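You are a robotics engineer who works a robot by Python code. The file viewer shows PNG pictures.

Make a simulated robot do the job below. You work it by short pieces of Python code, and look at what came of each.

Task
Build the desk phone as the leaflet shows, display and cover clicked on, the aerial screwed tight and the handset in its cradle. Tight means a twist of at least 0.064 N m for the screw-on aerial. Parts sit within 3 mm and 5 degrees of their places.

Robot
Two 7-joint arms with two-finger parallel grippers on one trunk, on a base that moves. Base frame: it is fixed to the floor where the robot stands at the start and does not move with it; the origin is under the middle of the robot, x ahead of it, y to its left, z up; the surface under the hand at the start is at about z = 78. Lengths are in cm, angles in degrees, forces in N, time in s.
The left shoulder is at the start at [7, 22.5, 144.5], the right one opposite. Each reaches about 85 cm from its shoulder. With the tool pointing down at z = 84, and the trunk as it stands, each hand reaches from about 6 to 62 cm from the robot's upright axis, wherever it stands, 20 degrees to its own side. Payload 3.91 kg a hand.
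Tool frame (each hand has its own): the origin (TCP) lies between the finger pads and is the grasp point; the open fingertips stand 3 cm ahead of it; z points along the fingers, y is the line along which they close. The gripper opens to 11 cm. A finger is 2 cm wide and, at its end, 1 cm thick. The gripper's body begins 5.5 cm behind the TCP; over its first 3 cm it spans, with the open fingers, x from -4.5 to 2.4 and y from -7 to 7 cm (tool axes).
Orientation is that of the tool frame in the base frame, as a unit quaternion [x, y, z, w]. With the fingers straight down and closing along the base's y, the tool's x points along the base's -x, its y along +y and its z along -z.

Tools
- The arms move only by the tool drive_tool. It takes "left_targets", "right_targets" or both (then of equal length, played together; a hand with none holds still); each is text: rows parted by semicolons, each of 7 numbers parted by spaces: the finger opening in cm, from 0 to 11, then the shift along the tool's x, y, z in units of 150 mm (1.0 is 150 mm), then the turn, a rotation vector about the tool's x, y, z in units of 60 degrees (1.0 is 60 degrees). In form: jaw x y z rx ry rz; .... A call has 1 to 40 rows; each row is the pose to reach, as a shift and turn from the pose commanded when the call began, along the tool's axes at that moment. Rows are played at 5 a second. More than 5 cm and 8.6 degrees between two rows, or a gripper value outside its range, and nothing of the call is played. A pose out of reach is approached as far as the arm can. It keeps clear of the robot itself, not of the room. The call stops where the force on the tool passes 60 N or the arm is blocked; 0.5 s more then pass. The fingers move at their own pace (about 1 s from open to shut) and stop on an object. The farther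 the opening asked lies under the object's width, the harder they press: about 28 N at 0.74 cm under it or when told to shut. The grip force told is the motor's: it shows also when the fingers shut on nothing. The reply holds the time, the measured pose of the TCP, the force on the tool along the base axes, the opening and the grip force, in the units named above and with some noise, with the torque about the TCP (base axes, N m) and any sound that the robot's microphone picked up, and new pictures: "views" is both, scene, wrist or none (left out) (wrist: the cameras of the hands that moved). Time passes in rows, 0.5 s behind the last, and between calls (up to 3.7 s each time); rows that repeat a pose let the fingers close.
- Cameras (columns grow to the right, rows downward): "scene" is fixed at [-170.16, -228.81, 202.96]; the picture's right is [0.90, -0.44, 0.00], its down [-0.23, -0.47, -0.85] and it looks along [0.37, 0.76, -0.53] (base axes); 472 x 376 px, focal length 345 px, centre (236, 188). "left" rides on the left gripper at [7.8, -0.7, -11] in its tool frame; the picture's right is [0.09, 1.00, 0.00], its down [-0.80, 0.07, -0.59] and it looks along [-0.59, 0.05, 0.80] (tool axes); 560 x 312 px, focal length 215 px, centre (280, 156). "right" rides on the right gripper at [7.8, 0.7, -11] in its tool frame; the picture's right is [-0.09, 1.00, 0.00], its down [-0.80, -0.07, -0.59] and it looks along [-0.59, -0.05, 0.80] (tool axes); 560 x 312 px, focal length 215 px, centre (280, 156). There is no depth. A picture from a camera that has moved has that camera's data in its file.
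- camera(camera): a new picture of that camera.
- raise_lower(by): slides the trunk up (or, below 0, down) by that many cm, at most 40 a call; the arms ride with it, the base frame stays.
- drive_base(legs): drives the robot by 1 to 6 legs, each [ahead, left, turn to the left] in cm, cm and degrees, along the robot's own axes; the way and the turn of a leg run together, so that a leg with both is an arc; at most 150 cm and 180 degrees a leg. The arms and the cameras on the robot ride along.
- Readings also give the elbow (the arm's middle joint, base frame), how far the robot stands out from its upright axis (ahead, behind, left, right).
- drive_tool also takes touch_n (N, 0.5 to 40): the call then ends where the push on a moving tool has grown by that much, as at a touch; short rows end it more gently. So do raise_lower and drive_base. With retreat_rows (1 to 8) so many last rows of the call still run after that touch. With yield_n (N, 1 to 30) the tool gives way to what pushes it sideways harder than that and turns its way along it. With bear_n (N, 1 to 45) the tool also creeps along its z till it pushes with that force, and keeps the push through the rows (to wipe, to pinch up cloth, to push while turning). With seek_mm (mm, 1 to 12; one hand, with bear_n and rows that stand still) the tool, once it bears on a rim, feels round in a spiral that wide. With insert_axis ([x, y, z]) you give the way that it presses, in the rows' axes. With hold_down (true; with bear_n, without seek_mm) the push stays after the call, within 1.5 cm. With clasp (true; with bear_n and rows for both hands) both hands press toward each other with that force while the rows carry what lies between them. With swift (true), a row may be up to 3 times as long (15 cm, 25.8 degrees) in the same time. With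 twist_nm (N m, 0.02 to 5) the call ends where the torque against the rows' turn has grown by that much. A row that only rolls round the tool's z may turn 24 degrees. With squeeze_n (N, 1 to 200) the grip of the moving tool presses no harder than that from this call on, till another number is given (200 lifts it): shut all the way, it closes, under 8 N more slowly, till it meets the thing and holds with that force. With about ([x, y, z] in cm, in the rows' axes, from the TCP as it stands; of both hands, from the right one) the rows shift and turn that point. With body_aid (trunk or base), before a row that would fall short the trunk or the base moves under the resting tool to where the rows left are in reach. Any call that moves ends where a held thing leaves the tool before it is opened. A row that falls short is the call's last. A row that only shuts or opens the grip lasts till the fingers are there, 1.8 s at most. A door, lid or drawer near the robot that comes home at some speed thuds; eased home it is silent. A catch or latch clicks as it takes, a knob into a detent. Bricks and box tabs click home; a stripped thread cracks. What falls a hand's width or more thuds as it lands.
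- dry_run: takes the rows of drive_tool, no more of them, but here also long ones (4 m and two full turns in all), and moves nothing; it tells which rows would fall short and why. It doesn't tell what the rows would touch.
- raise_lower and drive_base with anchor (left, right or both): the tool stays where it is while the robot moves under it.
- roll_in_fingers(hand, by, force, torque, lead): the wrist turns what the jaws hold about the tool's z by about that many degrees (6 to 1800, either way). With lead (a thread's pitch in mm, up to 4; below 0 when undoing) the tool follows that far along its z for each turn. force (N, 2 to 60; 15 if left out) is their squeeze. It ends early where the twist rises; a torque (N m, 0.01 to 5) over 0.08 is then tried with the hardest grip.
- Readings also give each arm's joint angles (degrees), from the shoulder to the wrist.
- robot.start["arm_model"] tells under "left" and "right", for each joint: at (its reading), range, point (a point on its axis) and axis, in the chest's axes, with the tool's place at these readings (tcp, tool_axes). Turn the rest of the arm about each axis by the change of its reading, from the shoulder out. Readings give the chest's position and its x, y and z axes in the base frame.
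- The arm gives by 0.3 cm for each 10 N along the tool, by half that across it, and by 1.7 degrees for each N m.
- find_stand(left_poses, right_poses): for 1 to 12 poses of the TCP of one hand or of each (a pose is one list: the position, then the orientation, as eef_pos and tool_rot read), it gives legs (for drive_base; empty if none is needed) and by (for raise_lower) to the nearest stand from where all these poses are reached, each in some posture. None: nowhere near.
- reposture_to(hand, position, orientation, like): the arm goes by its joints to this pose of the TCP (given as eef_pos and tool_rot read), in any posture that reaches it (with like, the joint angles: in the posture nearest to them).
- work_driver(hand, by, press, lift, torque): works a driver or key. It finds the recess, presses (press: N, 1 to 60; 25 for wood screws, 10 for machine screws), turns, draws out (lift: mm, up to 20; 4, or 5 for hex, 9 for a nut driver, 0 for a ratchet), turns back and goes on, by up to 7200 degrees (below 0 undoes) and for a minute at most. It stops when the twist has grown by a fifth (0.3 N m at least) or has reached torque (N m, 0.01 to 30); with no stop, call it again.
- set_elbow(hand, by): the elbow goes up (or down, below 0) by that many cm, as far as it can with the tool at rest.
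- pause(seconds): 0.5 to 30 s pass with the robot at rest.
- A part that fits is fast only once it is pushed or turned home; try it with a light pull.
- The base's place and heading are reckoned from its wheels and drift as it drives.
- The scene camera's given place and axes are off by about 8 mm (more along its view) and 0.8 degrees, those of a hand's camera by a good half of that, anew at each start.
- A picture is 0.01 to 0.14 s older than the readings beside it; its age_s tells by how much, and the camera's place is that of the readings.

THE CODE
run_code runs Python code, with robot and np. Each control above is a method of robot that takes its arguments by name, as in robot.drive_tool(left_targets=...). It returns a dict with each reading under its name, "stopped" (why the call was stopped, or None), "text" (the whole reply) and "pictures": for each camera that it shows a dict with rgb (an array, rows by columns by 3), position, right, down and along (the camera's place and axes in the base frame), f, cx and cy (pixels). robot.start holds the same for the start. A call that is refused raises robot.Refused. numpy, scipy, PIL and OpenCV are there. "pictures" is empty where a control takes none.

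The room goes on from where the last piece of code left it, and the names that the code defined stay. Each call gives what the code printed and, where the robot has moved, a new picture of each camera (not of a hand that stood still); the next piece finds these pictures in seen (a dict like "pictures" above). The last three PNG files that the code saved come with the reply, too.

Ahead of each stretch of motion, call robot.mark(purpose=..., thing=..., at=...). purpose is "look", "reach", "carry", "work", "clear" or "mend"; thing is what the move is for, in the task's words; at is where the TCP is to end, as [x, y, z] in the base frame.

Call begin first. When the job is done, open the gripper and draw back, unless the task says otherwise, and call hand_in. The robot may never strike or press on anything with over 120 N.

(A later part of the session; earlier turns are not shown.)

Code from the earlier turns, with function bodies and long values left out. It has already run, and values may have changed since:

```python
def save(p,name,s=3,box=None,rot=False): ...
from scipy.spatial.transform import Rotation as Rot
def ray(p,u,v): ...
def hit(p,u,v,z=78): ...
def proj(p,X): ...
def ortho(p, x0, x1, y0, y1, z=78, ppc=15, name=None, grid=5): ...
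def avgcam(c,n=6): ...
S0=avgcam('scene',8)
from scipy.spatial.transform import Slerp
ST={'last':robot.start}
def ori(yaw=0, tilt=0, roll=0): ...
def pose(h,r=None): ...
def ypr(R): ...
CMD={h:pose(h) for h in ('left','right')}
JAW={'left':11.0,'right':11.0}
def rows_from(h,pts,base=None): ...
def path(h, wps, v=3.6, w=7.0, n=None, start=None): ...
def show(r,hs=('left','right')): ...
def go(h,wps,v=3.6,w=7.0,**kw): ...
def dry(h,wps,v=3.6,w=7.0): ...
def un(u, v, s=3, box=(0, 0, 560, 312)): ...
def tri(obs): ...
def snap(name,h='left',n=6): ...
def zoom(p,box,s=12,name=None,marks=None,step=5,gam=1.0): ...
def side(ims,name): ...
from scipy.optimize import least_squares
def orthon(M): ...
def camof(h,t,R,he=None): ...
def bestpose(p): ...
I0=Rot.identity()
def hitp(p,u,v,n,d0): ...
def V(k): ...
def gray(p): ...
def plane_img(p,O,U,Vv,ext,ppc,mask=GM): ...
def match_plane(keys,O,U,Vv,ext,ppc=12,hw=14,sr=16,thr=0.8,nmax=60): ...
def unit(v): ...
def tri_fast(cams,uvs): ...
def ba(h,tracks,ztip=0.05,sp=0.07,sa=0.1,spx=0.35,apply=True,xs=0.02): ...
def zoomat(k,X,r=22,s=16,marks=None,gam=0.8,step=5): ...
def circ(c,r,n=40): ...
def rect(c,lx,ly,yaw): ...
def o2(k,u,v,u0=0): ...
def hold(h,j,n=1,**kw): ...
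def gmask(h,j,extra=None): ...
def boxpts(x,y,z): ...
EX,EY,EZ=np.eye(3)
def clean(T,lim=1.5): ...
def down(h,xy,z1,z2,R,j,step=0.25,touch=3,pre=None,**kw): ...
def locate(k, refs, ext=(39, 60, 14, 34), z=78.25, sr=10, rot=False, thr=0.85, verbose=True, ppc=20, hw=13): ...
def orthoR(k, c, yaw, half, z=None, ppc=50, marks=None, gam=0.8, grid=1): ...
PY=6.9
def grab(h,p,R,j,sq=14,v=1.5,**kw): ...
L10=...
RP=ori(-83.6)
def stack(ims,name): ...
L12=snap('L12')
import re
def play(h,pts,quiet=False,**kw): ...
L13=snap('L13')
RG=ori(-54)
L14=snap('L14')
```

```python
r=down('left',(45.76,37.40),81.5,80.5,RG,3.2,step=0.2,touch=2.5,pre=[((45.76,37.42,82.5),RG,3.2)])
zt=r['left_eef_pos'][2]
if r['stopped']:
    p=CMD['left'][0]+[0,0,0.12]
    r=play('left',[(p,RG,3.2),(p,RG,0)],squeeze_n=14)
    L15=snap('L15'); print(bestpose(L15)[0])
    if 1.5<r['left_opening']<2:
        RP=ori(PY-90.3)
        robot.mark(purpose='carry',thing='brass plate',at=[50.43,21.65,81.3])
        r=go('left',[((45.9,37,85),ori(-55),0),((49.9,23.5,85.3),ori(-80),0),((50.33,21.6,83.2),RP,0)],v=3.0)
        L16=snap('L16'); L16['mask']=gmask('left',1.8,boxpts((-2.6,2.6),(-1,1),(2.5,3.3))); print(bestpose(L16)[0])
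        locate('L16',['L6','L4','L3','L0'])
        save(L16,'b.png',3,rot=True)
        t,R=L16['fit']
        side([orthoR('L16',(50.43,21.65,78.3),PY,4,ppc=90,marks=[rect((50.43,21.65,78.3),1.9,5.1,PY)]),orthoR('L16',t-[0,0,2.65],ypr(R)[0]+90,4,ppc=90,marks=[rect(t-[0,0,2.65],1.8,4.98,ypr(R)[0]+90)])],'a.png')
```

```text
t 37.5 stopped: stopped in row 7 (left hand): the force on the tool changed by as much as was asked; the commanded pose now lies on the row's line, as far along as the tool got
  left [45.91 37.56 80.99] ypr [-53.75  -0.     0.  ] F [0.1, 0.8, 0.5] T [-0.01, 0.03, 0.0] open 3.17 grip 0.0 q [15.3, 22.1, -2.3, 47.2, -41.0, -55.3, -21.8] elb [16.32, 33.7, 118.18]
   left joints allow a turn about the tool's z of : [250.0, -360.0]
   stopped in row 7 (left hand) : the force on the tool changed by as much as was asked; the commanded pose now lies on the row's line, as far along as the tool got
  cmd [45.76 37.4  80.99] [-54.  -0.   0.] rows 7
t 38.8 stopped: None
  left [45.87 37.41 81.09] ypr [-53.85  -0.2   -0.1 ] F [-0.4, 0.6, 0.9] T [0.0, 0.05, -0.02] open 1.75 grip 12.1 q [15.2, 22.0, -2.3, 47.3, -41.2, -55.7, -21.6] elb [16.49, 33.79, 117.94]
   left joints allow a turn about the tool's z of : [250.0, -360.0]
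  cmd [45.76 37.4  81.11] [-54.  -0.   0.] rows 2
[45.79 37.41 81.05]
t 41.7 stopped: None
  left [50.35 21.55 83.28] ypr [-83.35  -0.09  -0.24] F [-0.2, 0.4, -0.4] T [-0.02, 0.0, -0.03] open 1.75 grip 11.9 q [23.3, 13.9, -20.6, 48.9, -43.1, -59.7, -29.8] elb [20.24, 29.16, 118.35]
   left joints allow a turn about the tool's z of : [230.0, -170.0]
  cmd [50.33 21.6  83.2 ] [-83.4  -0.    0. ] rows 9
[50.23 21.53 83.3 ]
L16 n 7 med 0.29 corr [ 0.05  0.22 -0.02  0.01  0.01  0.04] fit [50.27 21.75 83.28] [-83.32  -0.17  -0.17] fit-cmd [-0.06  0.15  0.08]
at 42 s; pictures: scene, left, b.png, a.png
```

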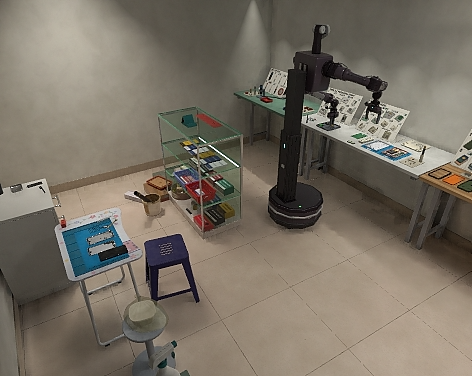

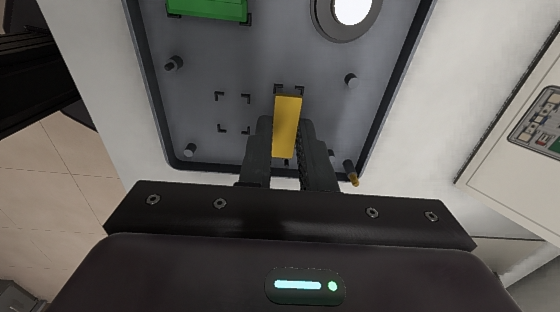

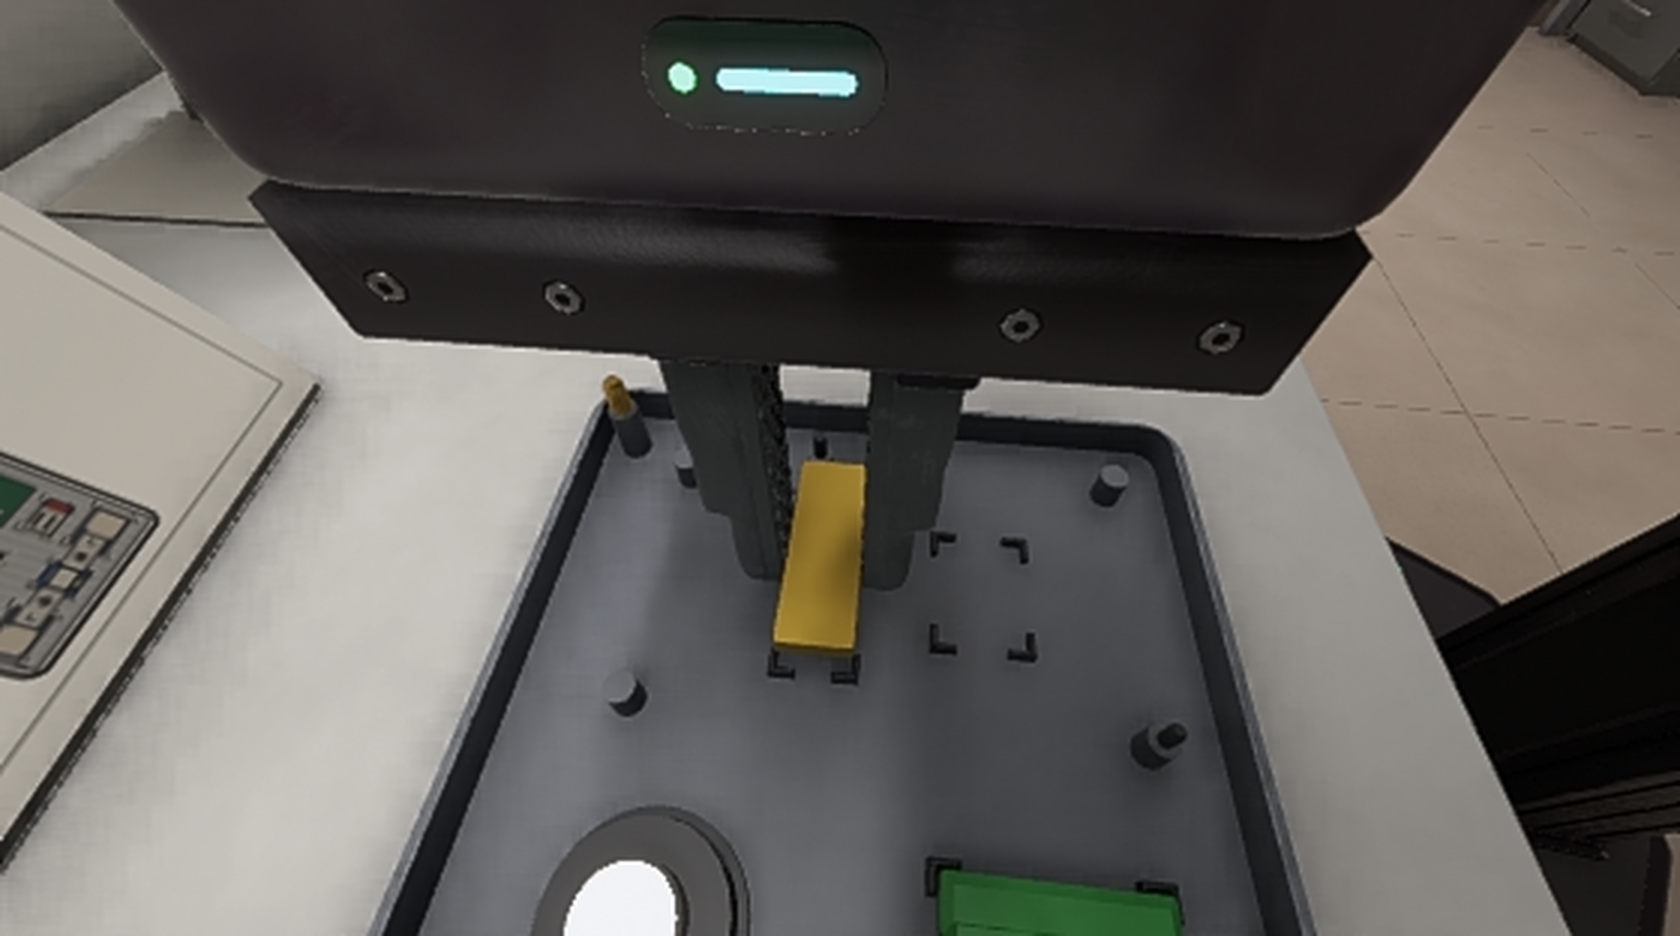

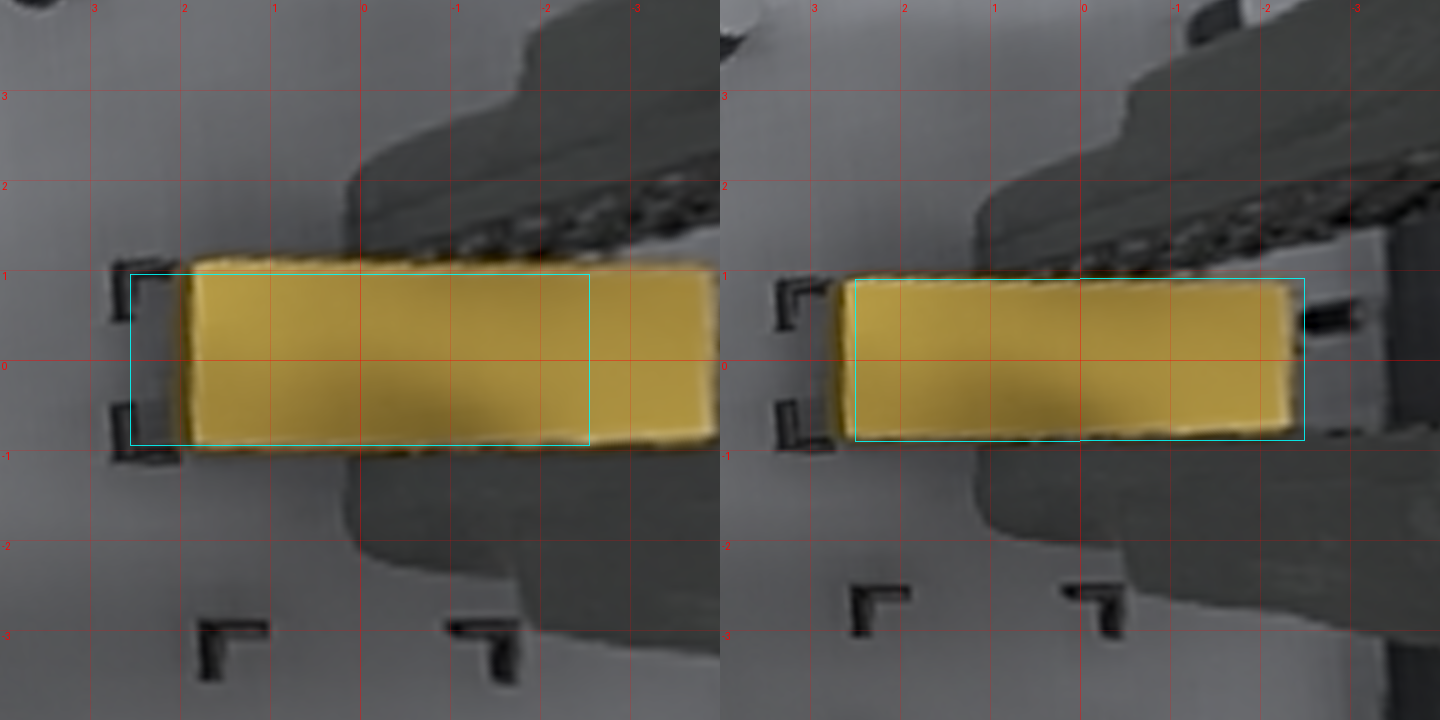

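```python
RP=ori(-83.2,0.1,0.1)
r=down('left',(50.49,21.38),81.9,80.9,RP,0,step=0.16,pre=[((50.49,21.38,82.5),RP,0)])
L17=snap('L17'); L17['mask']=L16['mask']; print(bestpose(L17)[0]); locate('L17',['L16','L6','L4','L3','L0'])
side([orthoR('L17',(50.43,21.65,78.35),PY,4,ppc=90,marks=[rect((50.43,21.65,78.35),1.9,5.15,PY)],gam=0.6),zoom(L17,(262,84,310,132),15,gam=0.5)],'a.png')
```

```text
t 43.6 stopped: stopped in row 6 (left hand): the force on the tool changed by as much as was asked; the commanded pose now lies on the row's line, as far along as the tool got
  left [50.75 21.43 81.55] ypr [-83.19   0.09   0.08] F [0.5, 0.2, -1.0] T [-0.02, 0.0, 0.01] open 1.75 grip 12.4 q [25.3, 12.8, -23.1, 43.3, -39.1, -56.0, -32.5] elb [21.11, 28.35, 118.73]
   left joints allow a turn about the tool's z of : [230.0, -160.0]
   stopped in row 6 (left hand) : the force on the tool changed by as much as was asked; the commanded pose now lies on the row's line, as far along as the tool got
  cmd [50.49 21.38 81.55] [-83.2   0.1   0.1] rows 8
[50.56 21.44 81.58]
L17 n 6 med 0.16 corr [-0.11  0.11 -0.01 -0.   -0.   -0.  ] fit [50.45 21.55 81.57] [-83.25   0.06   0.1 ] fit-cmd [-0.04  0.17  0.02]
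at 44 s; pictures: scene, left, a.png
```

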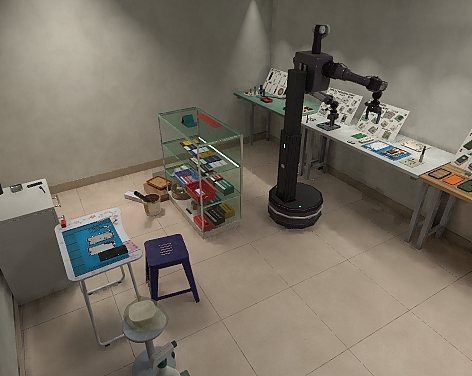

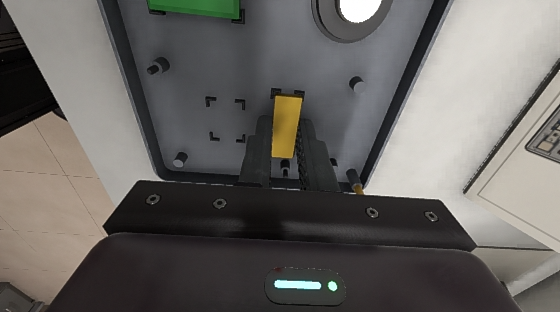

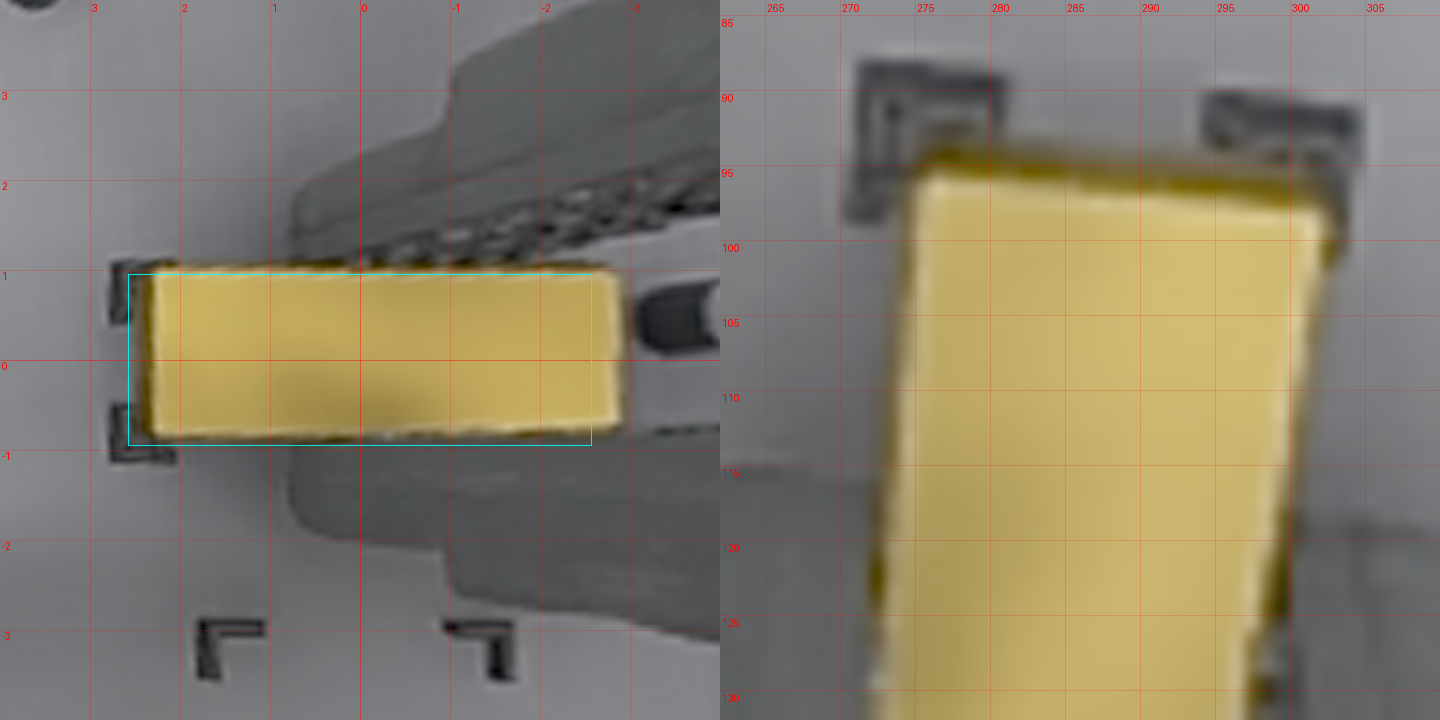

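```python
r=down('left',(50.39,21.45),81.55,80.9,RP,0,step=0.13,pre=[((50.39,21.45,81.62),RP,0)])
L18=snap('L18'); L18['mask']=L16['mask']; print(bestpose(L18)[0]); locate('L18',['L16','L6','L4','L3','L0'])
side([orthoR('L18',(50.43,21.65,78.35),PY,4,ppc=90,marks=[rect((50.43,21.65,78.35),1.9,5.15,PY)],gam=0.6),zoom(L18,(262,84,310,132),15,gam=0.5)],'a.png')
```

```text
t 45.3 stopped: stopped in row 6 (left hand): the force on the tool changed by as much as was asked; the commanded pose now lies on the row's line, as far along as the tool got
  left [50.43 21.6  81.43] ypr [-83.19   0.09   0.08] F [0.3, -0.5, -0.8] T [-0.02, 0.02, 0.0] open 1.75 grip 12.9 q [25.1, 12.9, -23.2, 43.2, -38.9, -55.7, -32.6] elb [21.11, 28.35, 118.73]
   left joints allow a turn about the tool's z of : [230.0, -160.0]
   stopped in row 6 (left hand) : the force on the tool changed by as much as was asked; the commanded pose now lies on the row's line, as far along as the tool got
  cmd [50.39 21.45 81.43] [-83.2   0.1   0.1] rows 7
[50.37 21.53 81.42]
L18 n 4 med 0.1 corr [-0.03  0.03 -0.02 -0.   -0.02 -0.01] fit [50.34 21.56 81.4 ] [-83.25   0.06   0.17] fit-cmd [-0.05  0.11 -0.03]
at 45 s; pictures: scene, a.png
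```

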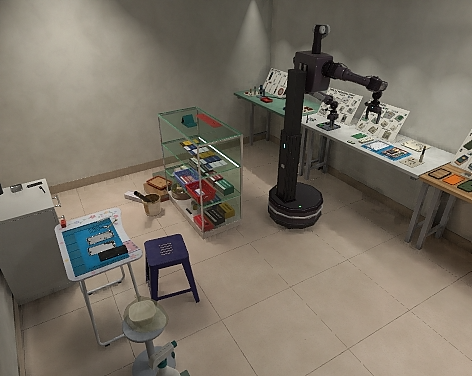

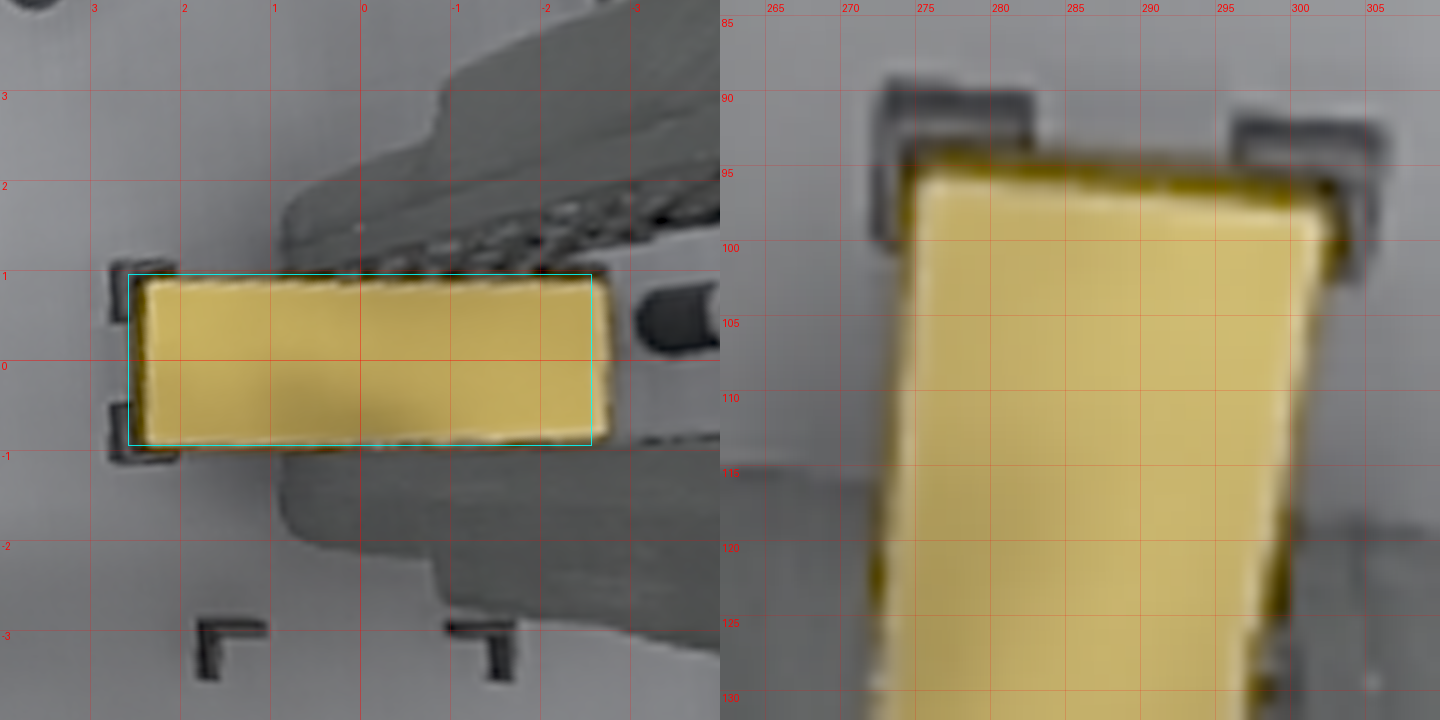

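```python
S1=avgcam('scene',10)
print({k:ST['last'][k] for k in ('robot x, y, heading','stands out','chest position','chest axes','trunk travel left (down, up)','right_eef_pos','right_elbow')})
A_bl=hit(V('L2'),*un(720,703),77.95); A_br=hit(V('L2'),*un(1428,680),77.95)
A_tr=tri([(V('L1'),un(1315,492)),(V('L2'),un(1428,175))])[0]
B_br=hit(V('L2'),*un(560,691),77.95); B_bl=hit(V('L6'),*un(196,289),77.95); print(hit(V('L6'),*un(1433,313),77.95))
B_m=tri([(V('L1'),un(42,522)),(V('L2'),un(322,187))])[0]
UA=unit(A_br-A_bl); w=A_tr-A_bl; VA=unit(w-UA*(w@UA)); HA=w@VA
UB=unit(B_br-B_bl); w=B_m-B_bl; VB=unit(w-UB*(w@UB))
nB=np.cross(UB,VB); B_tr=hitp(V('L1'),*un(358,460),nB,nB@B_bl); A_tl=A_bl+VA*HA
print('A',A_bl,A_tl,A_br,A_tr,HA,VA);print('B',B_bl,B_br,B_tr,VB)
VB2=np.array([*(np.cross(EZ,UB)[:2]*np.linalg.norm(VA[:2])),VA[2]]); nB=np.cross(UB,VB2); print('B with same lean',hitp(V('L1'),*un(358,460),nB,nB@B_bl),B_br+VB2*HA)
print('back edge',[hit(V('L1'),*un(*uv),77.95) for uv in [(300,830),(520,818),(1420,775)]],[hit(V('L2'),*un(*uv),77.95) for uv in [(620,476),(715,476),(1440,474)]])
side([orthoR(k,(88,15.5,78.4),0,6,ppc=65,gam=0.7) for k in ('L1','L2')],'a.png')
zoom(S0,(320,50,400,130),14,gam=0.5,marks=[proj(S0,x) for x in (robot.start['right_eef_pos'],robot.start['right_elbow'],(44,-32.4,125.1),(44.5,-33.6,132.6),(36.3,-31.8,117))]).save('b.png')
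zoom(S1,(260,110,440,260),8,gam=0.6,step=10).save('c.png')
```

```text
{'robot x, y, heading': [-0.1, 0.0, 0.0], 'stands out': [56.3, 26.5, 35.0, 55.5], 'chest position': [0.58, 0.01, 144.55], 'chest axes': [[1.0, 0.0, -0.004], [0.0, 1.0, 0.0009], [0.004, -0.0009, 1.0]], 'trunk travel left (down, up)': [-94.0, 0.0], 'right_eef_pos': [44.12, -32.5, 105.99], 'right_elbow': [20.96, -48.56, 139.12]}
[69.13  9.03 77.95]
A [69.16  8.98 77.95] [ 84.73  10.91 104.3 ] [ 74.32 -32.84  77.95] [ 89.97 -31.49 104.3 ] 30.666643801974377 [0.51 0.06 0.86]
B [60.96 58.87 77.95] [69.24 17.87 77.95] [ 81.72  19.39 104.62] [0.42 0.08 0.91]
B with same lean [ 84.43  21.26 104.07] [ 84.62  20.98 104.3 ]
back edge [array([91.1 , 31.05, 77.95]), array([92.82, 17.76, 77.95]), array([101.47, -55.27,  77.95])] [array([92.12, 22.49, 77.95]), array([93.07, 14.46, 77.95]), array([101.48, -53.82,  77.95])]
at 45 s; pictures: a.png, b.png, c.png
```

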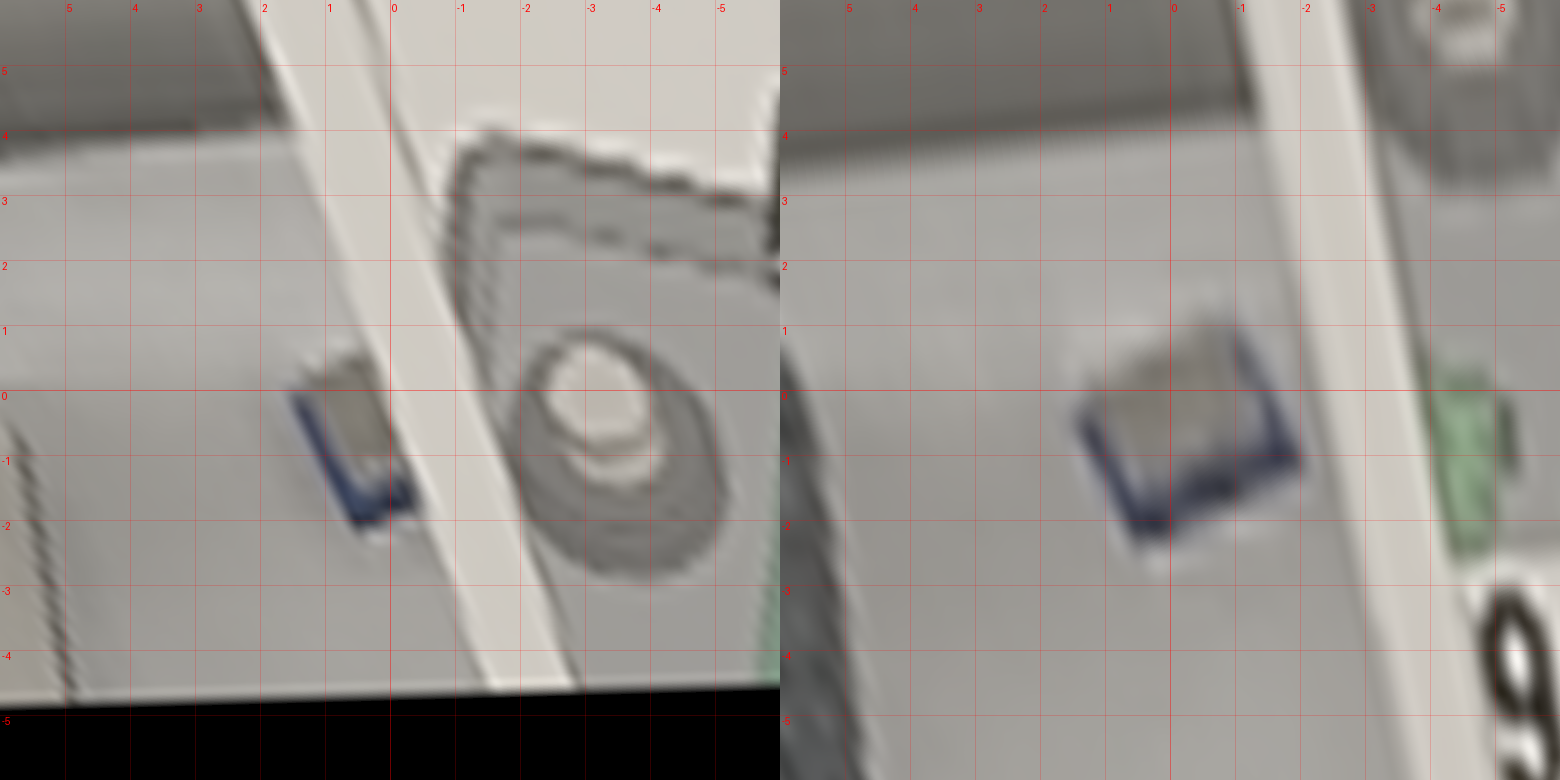

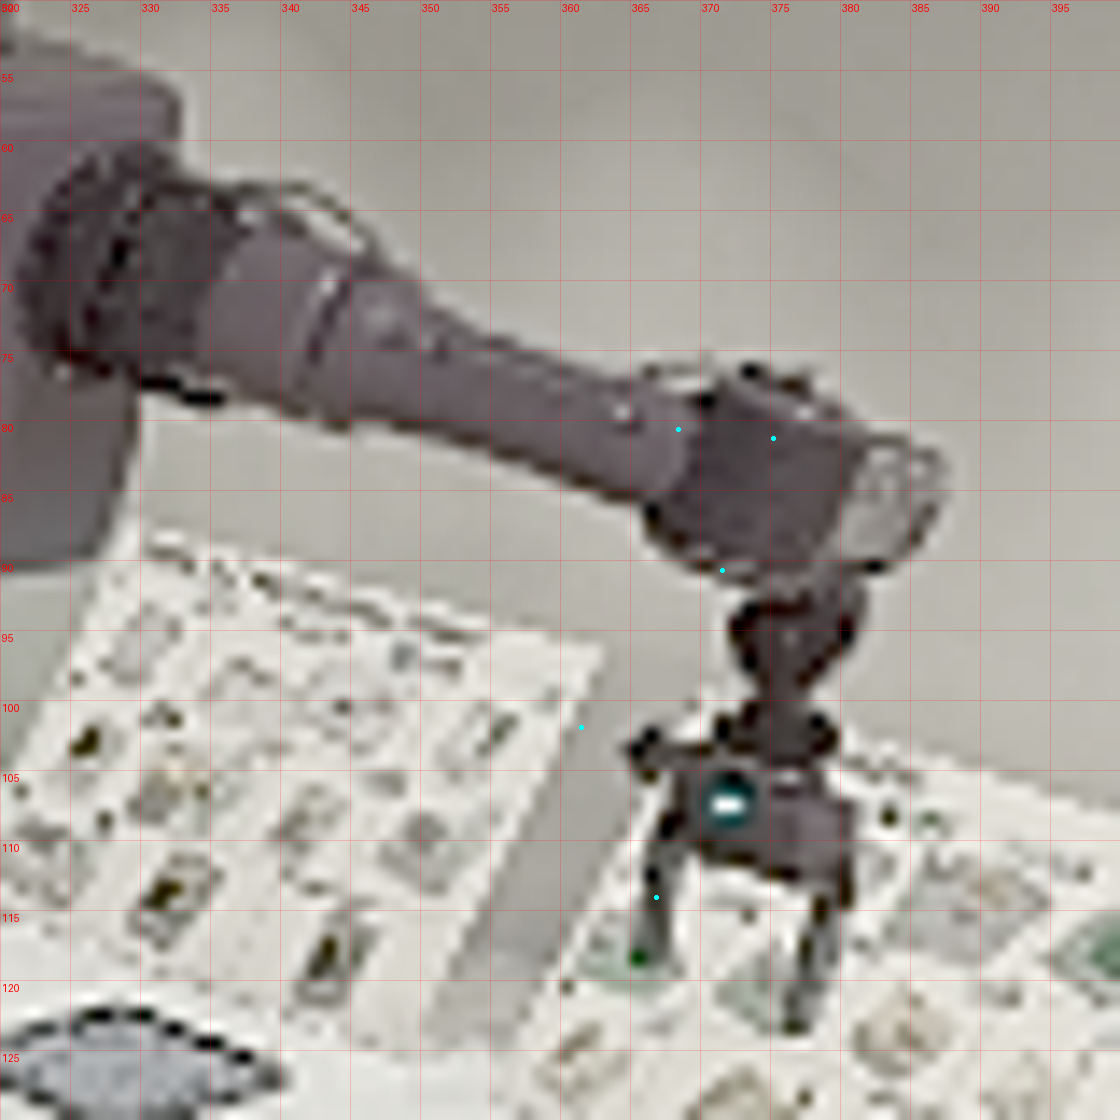

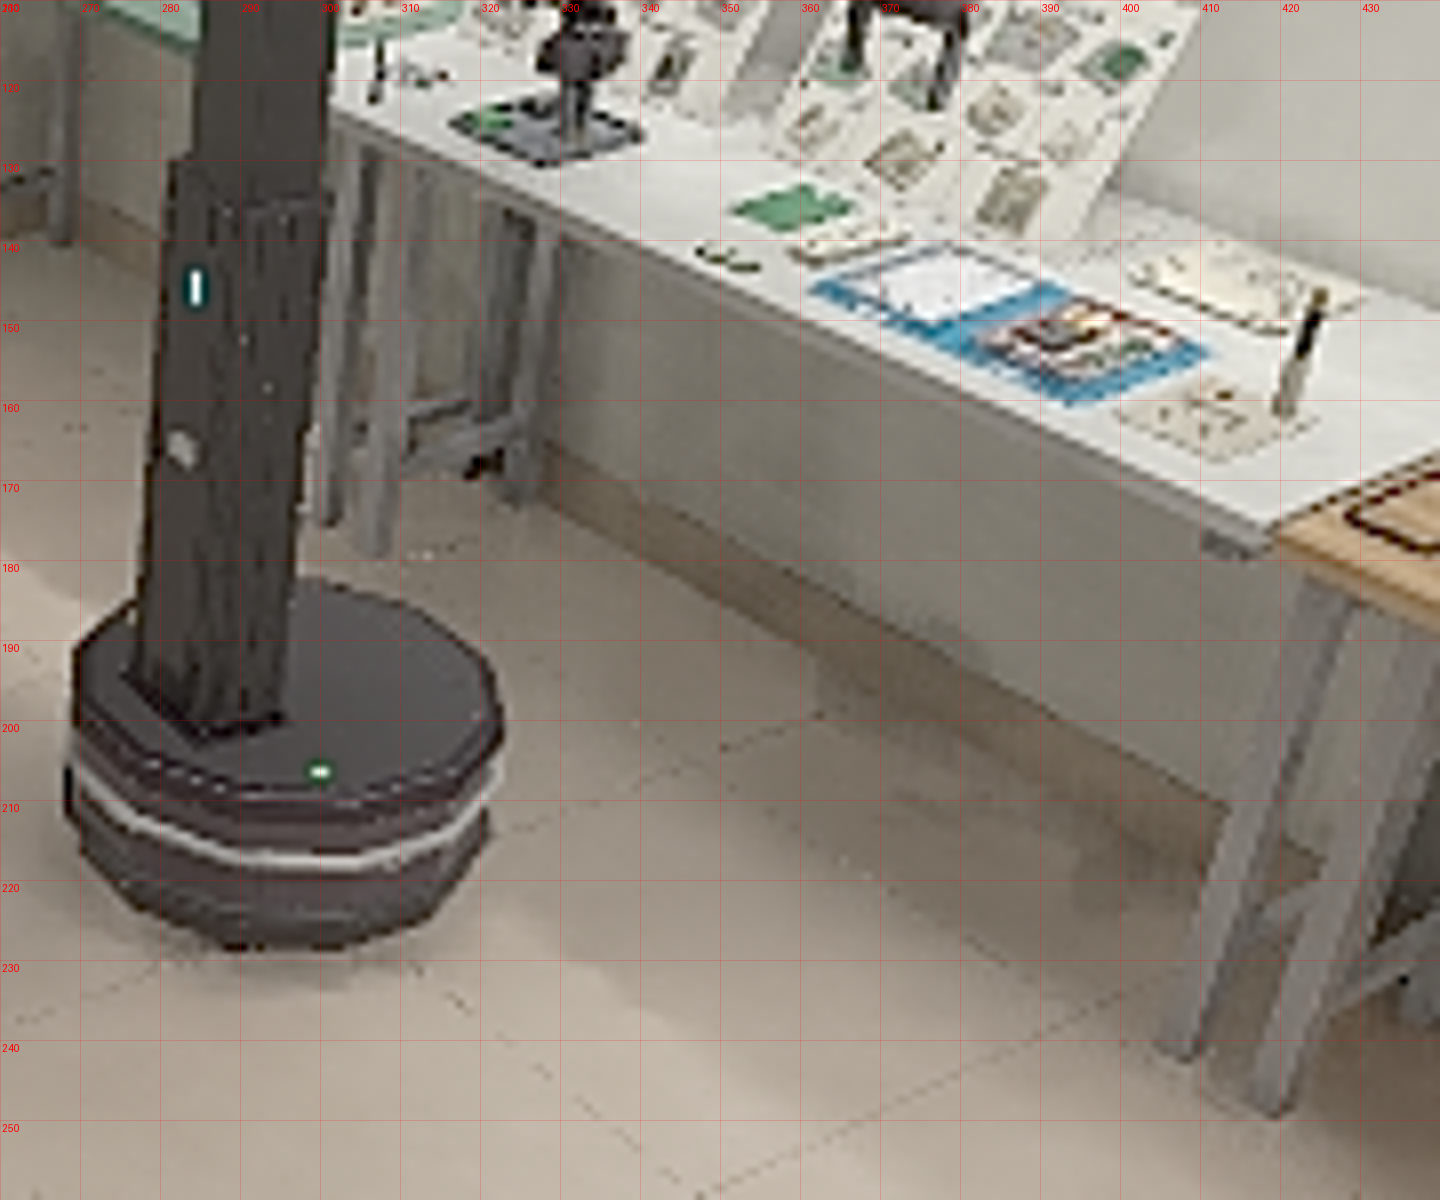

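```python
kn=[((44.07,-32.51-6,103.1),(376.6,123.6)),((44.07,-32.51+6,103.1),(365.5,119.0)),(A_tr,(410,111)),(B_tr,(363.3,96.3)),((47.27,8.38,78.6),(230+647/6,50+493/6)),((49.37,0.15,78.5),(230+690/6,50+507/6)),
    ((59.4,-7.8,78.4),(358.8,135.8)),((48.9,24.2,79.2),(328.3,126.0)),((36.3,42.2,78),(306.8,122.6)),((45,-25,78),(361,146.3)),((49,-59.2,78),(394,160.7)),((72.5,-56.5,78),(412,153.8))]
def scam(x):
    Rr=Rot.from_rotvec(x[3:],degrees=True); q={k:Rr.apply(S0[k]) for k in('right','down','along')}; q.update(position=S0['position']+x[:3],f=345.,cx=236.,cy=188.); return q
s=least_squares(lambda x:np.r_[(proj(scam(x),np.array([k[0] for k in kn]))-[k[1] for k in kn]).ravel()/0.5,x[:3]/1.0,x[3:]/0.8],np.zeros(6),loss='soft_l1')
SC=scam(s.x); print(s.x,(s.fun[:-6]*0.5).reshape(-1,2))
print('B top alt',proj(SC,(84.6,21,104.3)))
TY=np.radians(6.85); tx=np.array([np.cos(TY),np.sin(TY),0]); ty=np.cross(EZ,tx)
print('table back',np.array([92.82,17.76,0])@tx,'module',np.array([87.6,15.25,0])@tx)
for uv in [(330,174.5),(350,185),(380,202),(400,213.5)]: X=hit(SC,*uv,0); print('wall foot',X,X@tx)
for uv in [(307,179),(325,173),(408,242)]: X=hit(SC,*uv,0); print('leg',X,X@tx)
for uv in [(330,136),(380,158),(417,175.5)]: X=hit(SC,*uv,78); print('front',X,X@tx)
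for z in (24,28):
    print([hit(SC,*uv,z) for uv in [(276,194.5),(284.5,202.5),(295,199.5),(323,199),(269,192)]])
    print([hit(V('L10'),*un(*uv),z) for uv in [(1340,583),(1372,720),(1497,755)]])
```

```text
[-0.19 -0.55  0.5   0.74  0.14  0.7 ] [[ 0.04  0.03]
 [ 0.41 -0.  ]
 [ 0.99  0.25]
 [-1.31  0.51]
 [-0.58 -0.36]
 [-0.2   0.02]
 [ 0.3  -0.07]
 [-0.14 -0.49]
 [-0.07  0.27]
 [-0.9  -0.44]
 [ 0.13  0.09]
 [ 0.46  0.05]]
B top alt [363.04  96.33]
table back 94.27567573509742 module 88.79356829610973
wall foot [87.57 53.57  0.  ] 93.33245386918635
wall foot [92.3  23.54  0.  ] 94.44379926807892
wall foot [ 96.74 -17.93   0.  ] 93.90860910149972
wall foot [ 99.11 -42.41   0.  ] 93.34321993603082
leg [56.18 56.69  0.  ] 62.53985194052414
leg [84.51 59.28  0.  ] 90.97674801482317
leg [ 70.68 -77.61   0.  ] 60.92052000576288
front [35.62  4.33 78.  ] 35.883632813338764
front [ 42.68 -50.5   78.  ] 36.35258776014692
front [ 45.32 -84.34  78.  ] 34.94109967587505
[array([-15.3 ,  11.02,  24.  ]), array([-15.4 ,  -4.55,  24.  ]), array([-3.7 , -4.52, 24.  ]), array([ 20.65, -15.42,  24.  ]), array([-19.11,  18.  ,  24.  ])]
[array([ -8.46, -10.24,  24.  ]), array([-8.13,  6.04, 24.  ]), array([-19.66,   7.01,  24.  ])]
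[array([-18.76,   5.66,  28.  ]), array([-18.85,  -9.56,  28.  ]), array([-7.42, -9.54, 28.  ]), array([ 16.39, -20.19,  28.  ]), array([-22.48,  12.48,  28.  ])]
[array([-5.6 , -7.59, 28.  ]), array([-5.29,  7.76, 28.  ]), array([-16.16,   8.68,  28.  ])]
at 45 s; pictures: none, as the robot has not moved
```

```python
AM=robot.start['arm_model']
def fk(h,q):
    m=AM[h]; R=np.eye(3); t=np.zeros(3); pts=[];axs=[]
    for i in range(7):
        p=np.array(m['point'][i]); a=unit(m['axis'][i])
        pts.append(R@p+t); axs.append(R@a)
        Ri=Rot.from_rotvec(a*np.radians(q[i]-m['at'][i])).as_matrix()
        t=t+R@(p-Ri@p); R=R@Ri
    return R@np.array(m['tcp'])+t, R@orthon(np.array(m['tool_axes']).T), np.array(pts), np.array(axs)
def chest(r=None):
    r=r or ST['last']; return np.array(r['chest position']),orthon(np.array(r['chest axes']).T)
def chest_at(x,y,hd,z=144.5):
    R=Rot.from_euler('z',hd,degrees=True).as_matrix(); return np.array([x,y,z])+R@[0.6,0,0],R
def fkw(h,q,ch=None):
    c,C=ch or chest(); t,R,p,a=fk(h,q); return c+C@t,Rot.from_matrix(C@R),c+p@C.T,a@C.T
for h in('left','right'):
    t,R,p,a=fkw(h,ST['last'][h+'_joint angles']); print(h,t,ypr(R),pose(h)[0],ypr(pose(h)[1]),p[3:])
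def ik(h,P,R,ch,q0,extra=None,wq=0.002):
    rg=np.array(AM[h]['range'])
    def res(q):
        t,Rr,p,a=fkw(h,q,ch)
        r=list(t-P)+list((Rr*R.inv()).as_rotvec(degrees=True)*0.5)+list((q-q0)*wq)
        if extra: r+=list(extra(q,p,a))
        return r
    s=least_squares(res,np.clip(q0,rg[:,0]+3.1,rg[:,1]-3.1),bounds=(rg[:,0]+3,rg[:,1]-3))
    return s.x,np.linalg.norm(s.fun[:6])
def UV(u,v,z): return tx*u+ty*v+EZ*z
def toUV(p): p=np.asarray(p,float); return np.stack([p@tx,p@ty,p[...,2]],-1)
TYD=6.85
for hd,u,v in [(0,37,-18),(-20,37,-14),(-35,37,-10),(-50,37,-4)]:
    b=UV(u,v,0); ch=chest_at(b[0],b[1],TYD+hd)
    for z in (112,95,81.1):
        q,e=ik('left',UV(88.8,4.7,z),ori(TYD+8),ch,np.array([60,50,-80,50,-50,-10,-100.]),extra=lambda q,p,a:[0.05*(toUV(p[4])[0]-87.5),0.05*(toUV(p[4])[1]-5.5)],wq=0.0005)
        print(hd,z,q.round(),round(e,2),toUV(fkw('left',q,ch)[2][3:5]).round(1).tolist())
tc=camof('left',np.zeros(3),I0)
print([hitp(tc,*uv,EX,2.35) for uv in [(137,180),(440,200),(103,226),(476,246)]])
t,R,p,a=fkw('left',ST['last']['left_joint angles'])
SC['rgb']=S1['rgb']
zoom(S1,(295,70,355,130),18,gam=0.5,marks=[proj(SC,x) for x in p[3:]]).save('a.png')
```

```text
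left [50.17 21.66 81.56] [-83.23   0.21   0.39] [50.43 21.6  81.43] [-83.19   0.09   0.08] [[ 21.23  28.49 118.71]
 [ 46.07  26.51 104.75]
 [ 50.04  21.71 100.56]
 [ 50.08  21.69  95.06]]
right [ 43.81 -32.32 106.24] [-0.08  0.06 -0.02] [ 44.12 -32.5  105.99] [ 0.   -0.11  0.11] [[ 21.18 -48.48 139.26]
 [ 44.61 -33.55 132.6 ]
 [ 43.79 -32.31 125.24]
 [ 43.8  -32.32 119.74]]
0 112 [ 121.   19. -144.  106.  -48.   11. -169.] 10.72 [[69.6, 13.0, 158.0], [81.1, -4.5, 138.5]]
0 95 [  95.   13. -144.   89.  -45.   -2. -169.] 12.76 [[73.6, 10.3, 145.6], [82.2, -5.4, 123.3]]
0 81.1 [  75.    8. -144.   67.  -39.   -5. -169.] 15.9 [[72.6, 7.7, 135.3], [81.5, -5.3, 111.5]]
-20 112 [ 122.   48. -144.  119.  -63.   -0. -169.] 9.62 [[76.3, 18.5, 154.4], [82.9, -4.3, 138.5]]
-20 95 [  93.   36. -144.   98.  -48.  -10. -169.] 10.76 [[80.6, 11.9, 144.4], [84.8, -5.2, 121.9]]
-20 81.1 [  70.   25. -144.   70.  -34.   -7. -169.] 11.98 [[79.4, 7.1, 133.8], [84.7, -4.5, 108.2]]
-35 112 [ 126.   72. -144.  126.  -77.   -9. -169.] 8.95 [[79.5, 22.2, 149.2], [84.1, -3.9, 138.6]]
-35 95 [  92.   53. -144.  103.  -49.  -15. -169.] 9.8 [[84.6, 12.7, 143.5], [86.1, -4.9, 121.1]]
-35 81.1 [  66.   38. -144.   73.  -27.   -7. -169.] 9.4 [[83.6, 6.3, 133.2], [86.5, -2.9, 106.3]]
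-50 112 [ 124.   89. -144.  125.  -81.  -16. -169.] 8.81 [[83.3, 22.5, 144.2], [86.3, -4.6, 135.7]]
-50 95 [  90.   69. -144.  107.  -47.  -18. -169.] 8.63 [[87.6, 13.6, 142.9], [86.9, -4.0, 120.4]]
-50 81.1 [  61.   50. -144.   75.  -18.   -5. -169.] 6.32 [[86.7, 6.1, 133.3], [87.9, -0.0, 105.5]]
[array([ 2.35, -5.39, -5.51]), array([ 2.35,  5.3 , -5.52]), array([ 2.35, -5.34, -7.32]), array([ 2.35,  5.28, -7.32])]
at 45 s; pictures: a.png
```

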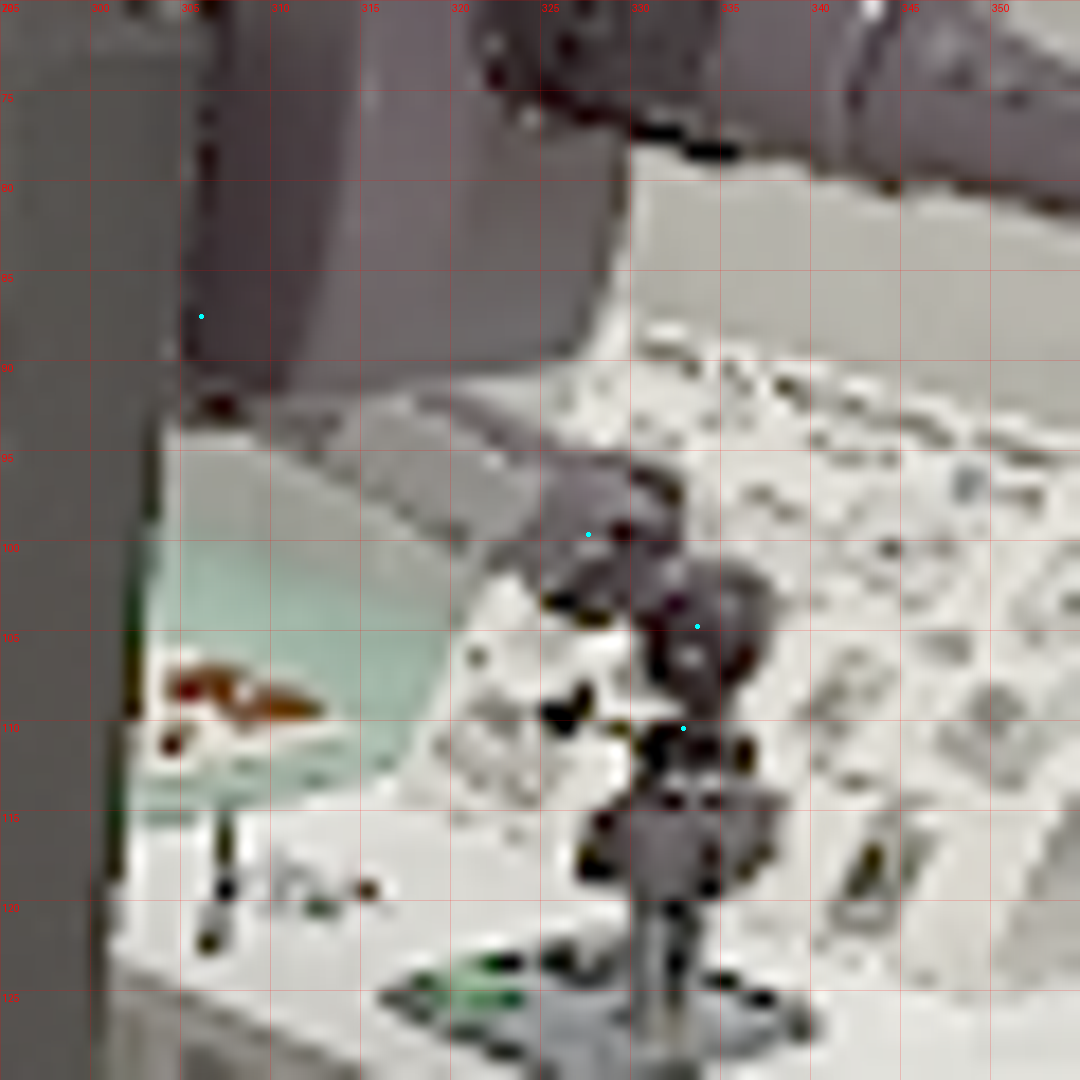

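```python
rng=np.random.default_rng(0)
def ikall(h,P,R,ch,extra=None,n=14,wq=0.0002):
    rg=np.array(AM[h]['range']); out=[]
    for i in range(n):
        q0=rg[:,0]+(rg[:,1]-rg[:,0])*rng.uniform(0.15,0.85,7)
        q,e=ik(h,P,R,ch,q0,extra,wq)
        if e<0.3 and not any(np.abs(q-o).max()<8 for o in out): out.append(q)
    return out
for h,hd,u,v in [('left',0,37,-18),('left',-35,37,-10),('left',0,37,0)]:
    b=UV(u,v,0); ch=chest_at(b[0],b[1],TYD+hd)
    for z in (110,81.1):
        for q in ikall(h,UV(88.8,4.7,z),ori(TYD+8),ch,extra=lambda q,p,a:[0.05*(toUV(p[4])[0]-87.5),0.05*(toUV(p[4])[1]-5.5)]):
            print(h,hd,v,z,q.round(),toUV(fkw(h,q,ch)[2][3:5]).round(1).tolist())
```

```text
left 0 -18 110 [  94.   40. -111.   87.  -72.    4.  145.] [[68.2, 22.5, 145.4], [88.4, 4.4, 136.5]]
left 0 -18 81.1 [  58.  -11.  125.   32.   41.   13. -119.] [[68.9, 0.3, 128.1], [87.8, 6.0, 107.4]]
left 0 -18 81.1 [ 51.  12. -91.  23. -51.  -6. 107.] [[67.1, 9.0, 125.7], [88.9, 5.5, 107.6]]
left -35 -10 110 [-63.  89.  47. 115. -76.  -7. 156.] [[74.2, 28.1, 143.7], [89.6, 5.2, 136.5]]
left -35 -10 110 [-26. 121. -13. 119. -42.   7. 169.] [[77.4, 20.8, 157.3], [87.9, 4.4, 136.5]]
left -35 -10 110 [ 123.    2.  139.  120.   32.    9. -158.] [[78.3, -8.4, 159.9], [87.6, 5.0, 136.4]]
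left -35 -10 81.1 [  66.   49. -144.   73.  -17.    1.  167.] [[83.3, 11.6, 134.8], [88.7, 4.7, 107.6]]
left 0 0 110 [  21.  -14.  -11.   87.  -22. -112.   44.] [[56.5, 15.1, 118.2], [83.2, 8.8, 126.2]]
left 0 0 110 [  93.   13. -111.   77.  -71.    7.  163.] [[73.8, 27.4, 145.4], [87.9, 4.3, 136.4]]
left 0 0 81.1 [ 44. -12. -36.   5. -25. -45.  61.] [[65.7, 15.2, 124.9], [85.6, 8.9, 105.4]]
left 0 0 81.1 [  53.  -18.  144.   13.   23.   37. -122.] [[66.2, 14.3, 125.8], [85.9, 8.2, 106.1]]
left 0 0 81.1 [ 42. -19.   5.   5.  25. -45.  -1.] [[64.9, 13.0, 124.9], [83.5, 3.9, 105.4]]
at 45 s; pictures: none, as the robot has not moved
```

```python
tgt=np.array([47.1,27.6,112.]); RT=ori(10)
q,e=ik('left',tgt,RT,chest(),np.array([94,40,-111,87,-72,4,145.]),extra=lambda q,p,a:[0.05*(p[4][0]-46),0.05*(p[4][1]-27.8)],wq=0.001); print(q,e,fkw('left',q)[2][3:5])
robot.mark(purpose='clear',thing='brass plate',at=[49,23,99])
r=hold('left',2.7,quiet=True)
r=go('left',[((50.39,21.45,85),RP,2.7),((49,23,99),ori(-55),5)])
L19=snap('L19'); L19['mask']=gmask('left',5)
orthoR('L19',(49,24,78.4),PY,(10,9),ppc=45).save('a.png')
robot.mark(purpose='reach',thing='radio module',at=[87.6,15.25,81.2])
def sync(r):
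    ST['last']=r
    for h in('left','right'): CMD[h]=pose(h,r)
    show(r); print({k:r[k] for k in ('robot x, y, heading','chest position','stands out')})
r=robot.reposture_to(hand='left',position=tgt.tolist(),orientation=RT.as_quat().tolist(),like=q.tolist()); sync(r)
```

```text
[ 103.39   52.   -119.74  101.05  -69.66    4.45  147.71] 0.0029234866826387033 [[ 26.65  45.11 148.2 ]
 [ 46.67  27.21 138.49]]
t 48.5 stopped: None
  left [49.02 23.21 99.05] ypr [-55.18   0.05   0.15] F [-0.8, -0.6, -1.1] T [0.04, 0.0, 0.0] open 5.03 grip 0.0 q [11.0, -4.6, 14.2, 87.3, -47.1, -99.5, -21.8] elb [14.48, 20.73, 115.63]
   left joints allow a turn about the tool's z of : [170.0, 0.0]
  cmd [49. 23. 99.] [-55.  -0.   0.] rows 7
t 53.0 stopped: None
  left [ 47.03  27.56 111.97] ypr [9.98 0.02 0.23] F [-0.4, 0.1, 0.9] T [-0.01, -0.01, 0.02] open 5.03 grip 0.1 q [99.9, 53.8, -114.7, 101.6, -72.6, 2.1, 146.9] elb [26.07, 45.51, 146.99]
  right [ 44.12 -32.42 106.01] ypr [ 0.   -0.11  0.11] F [-0.6, -0.3, 0.3] T [0.02, -0.02, -0.02] open 11.01 grip 0.0 q [68.8, 63.8, -85.5, 99.3, -76.8, -11.5, 123.9] elb [20.9, -48.31, 139.24]
{'robot x, y, heading': [-0.1, 0.0, 0.0], 'chest position': [0.51, -0.07, 144.64], 'stands out': [52.4, 26.5, 53.3, 55.4]}
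at 53 s; pictures: scene, left, a.png
```

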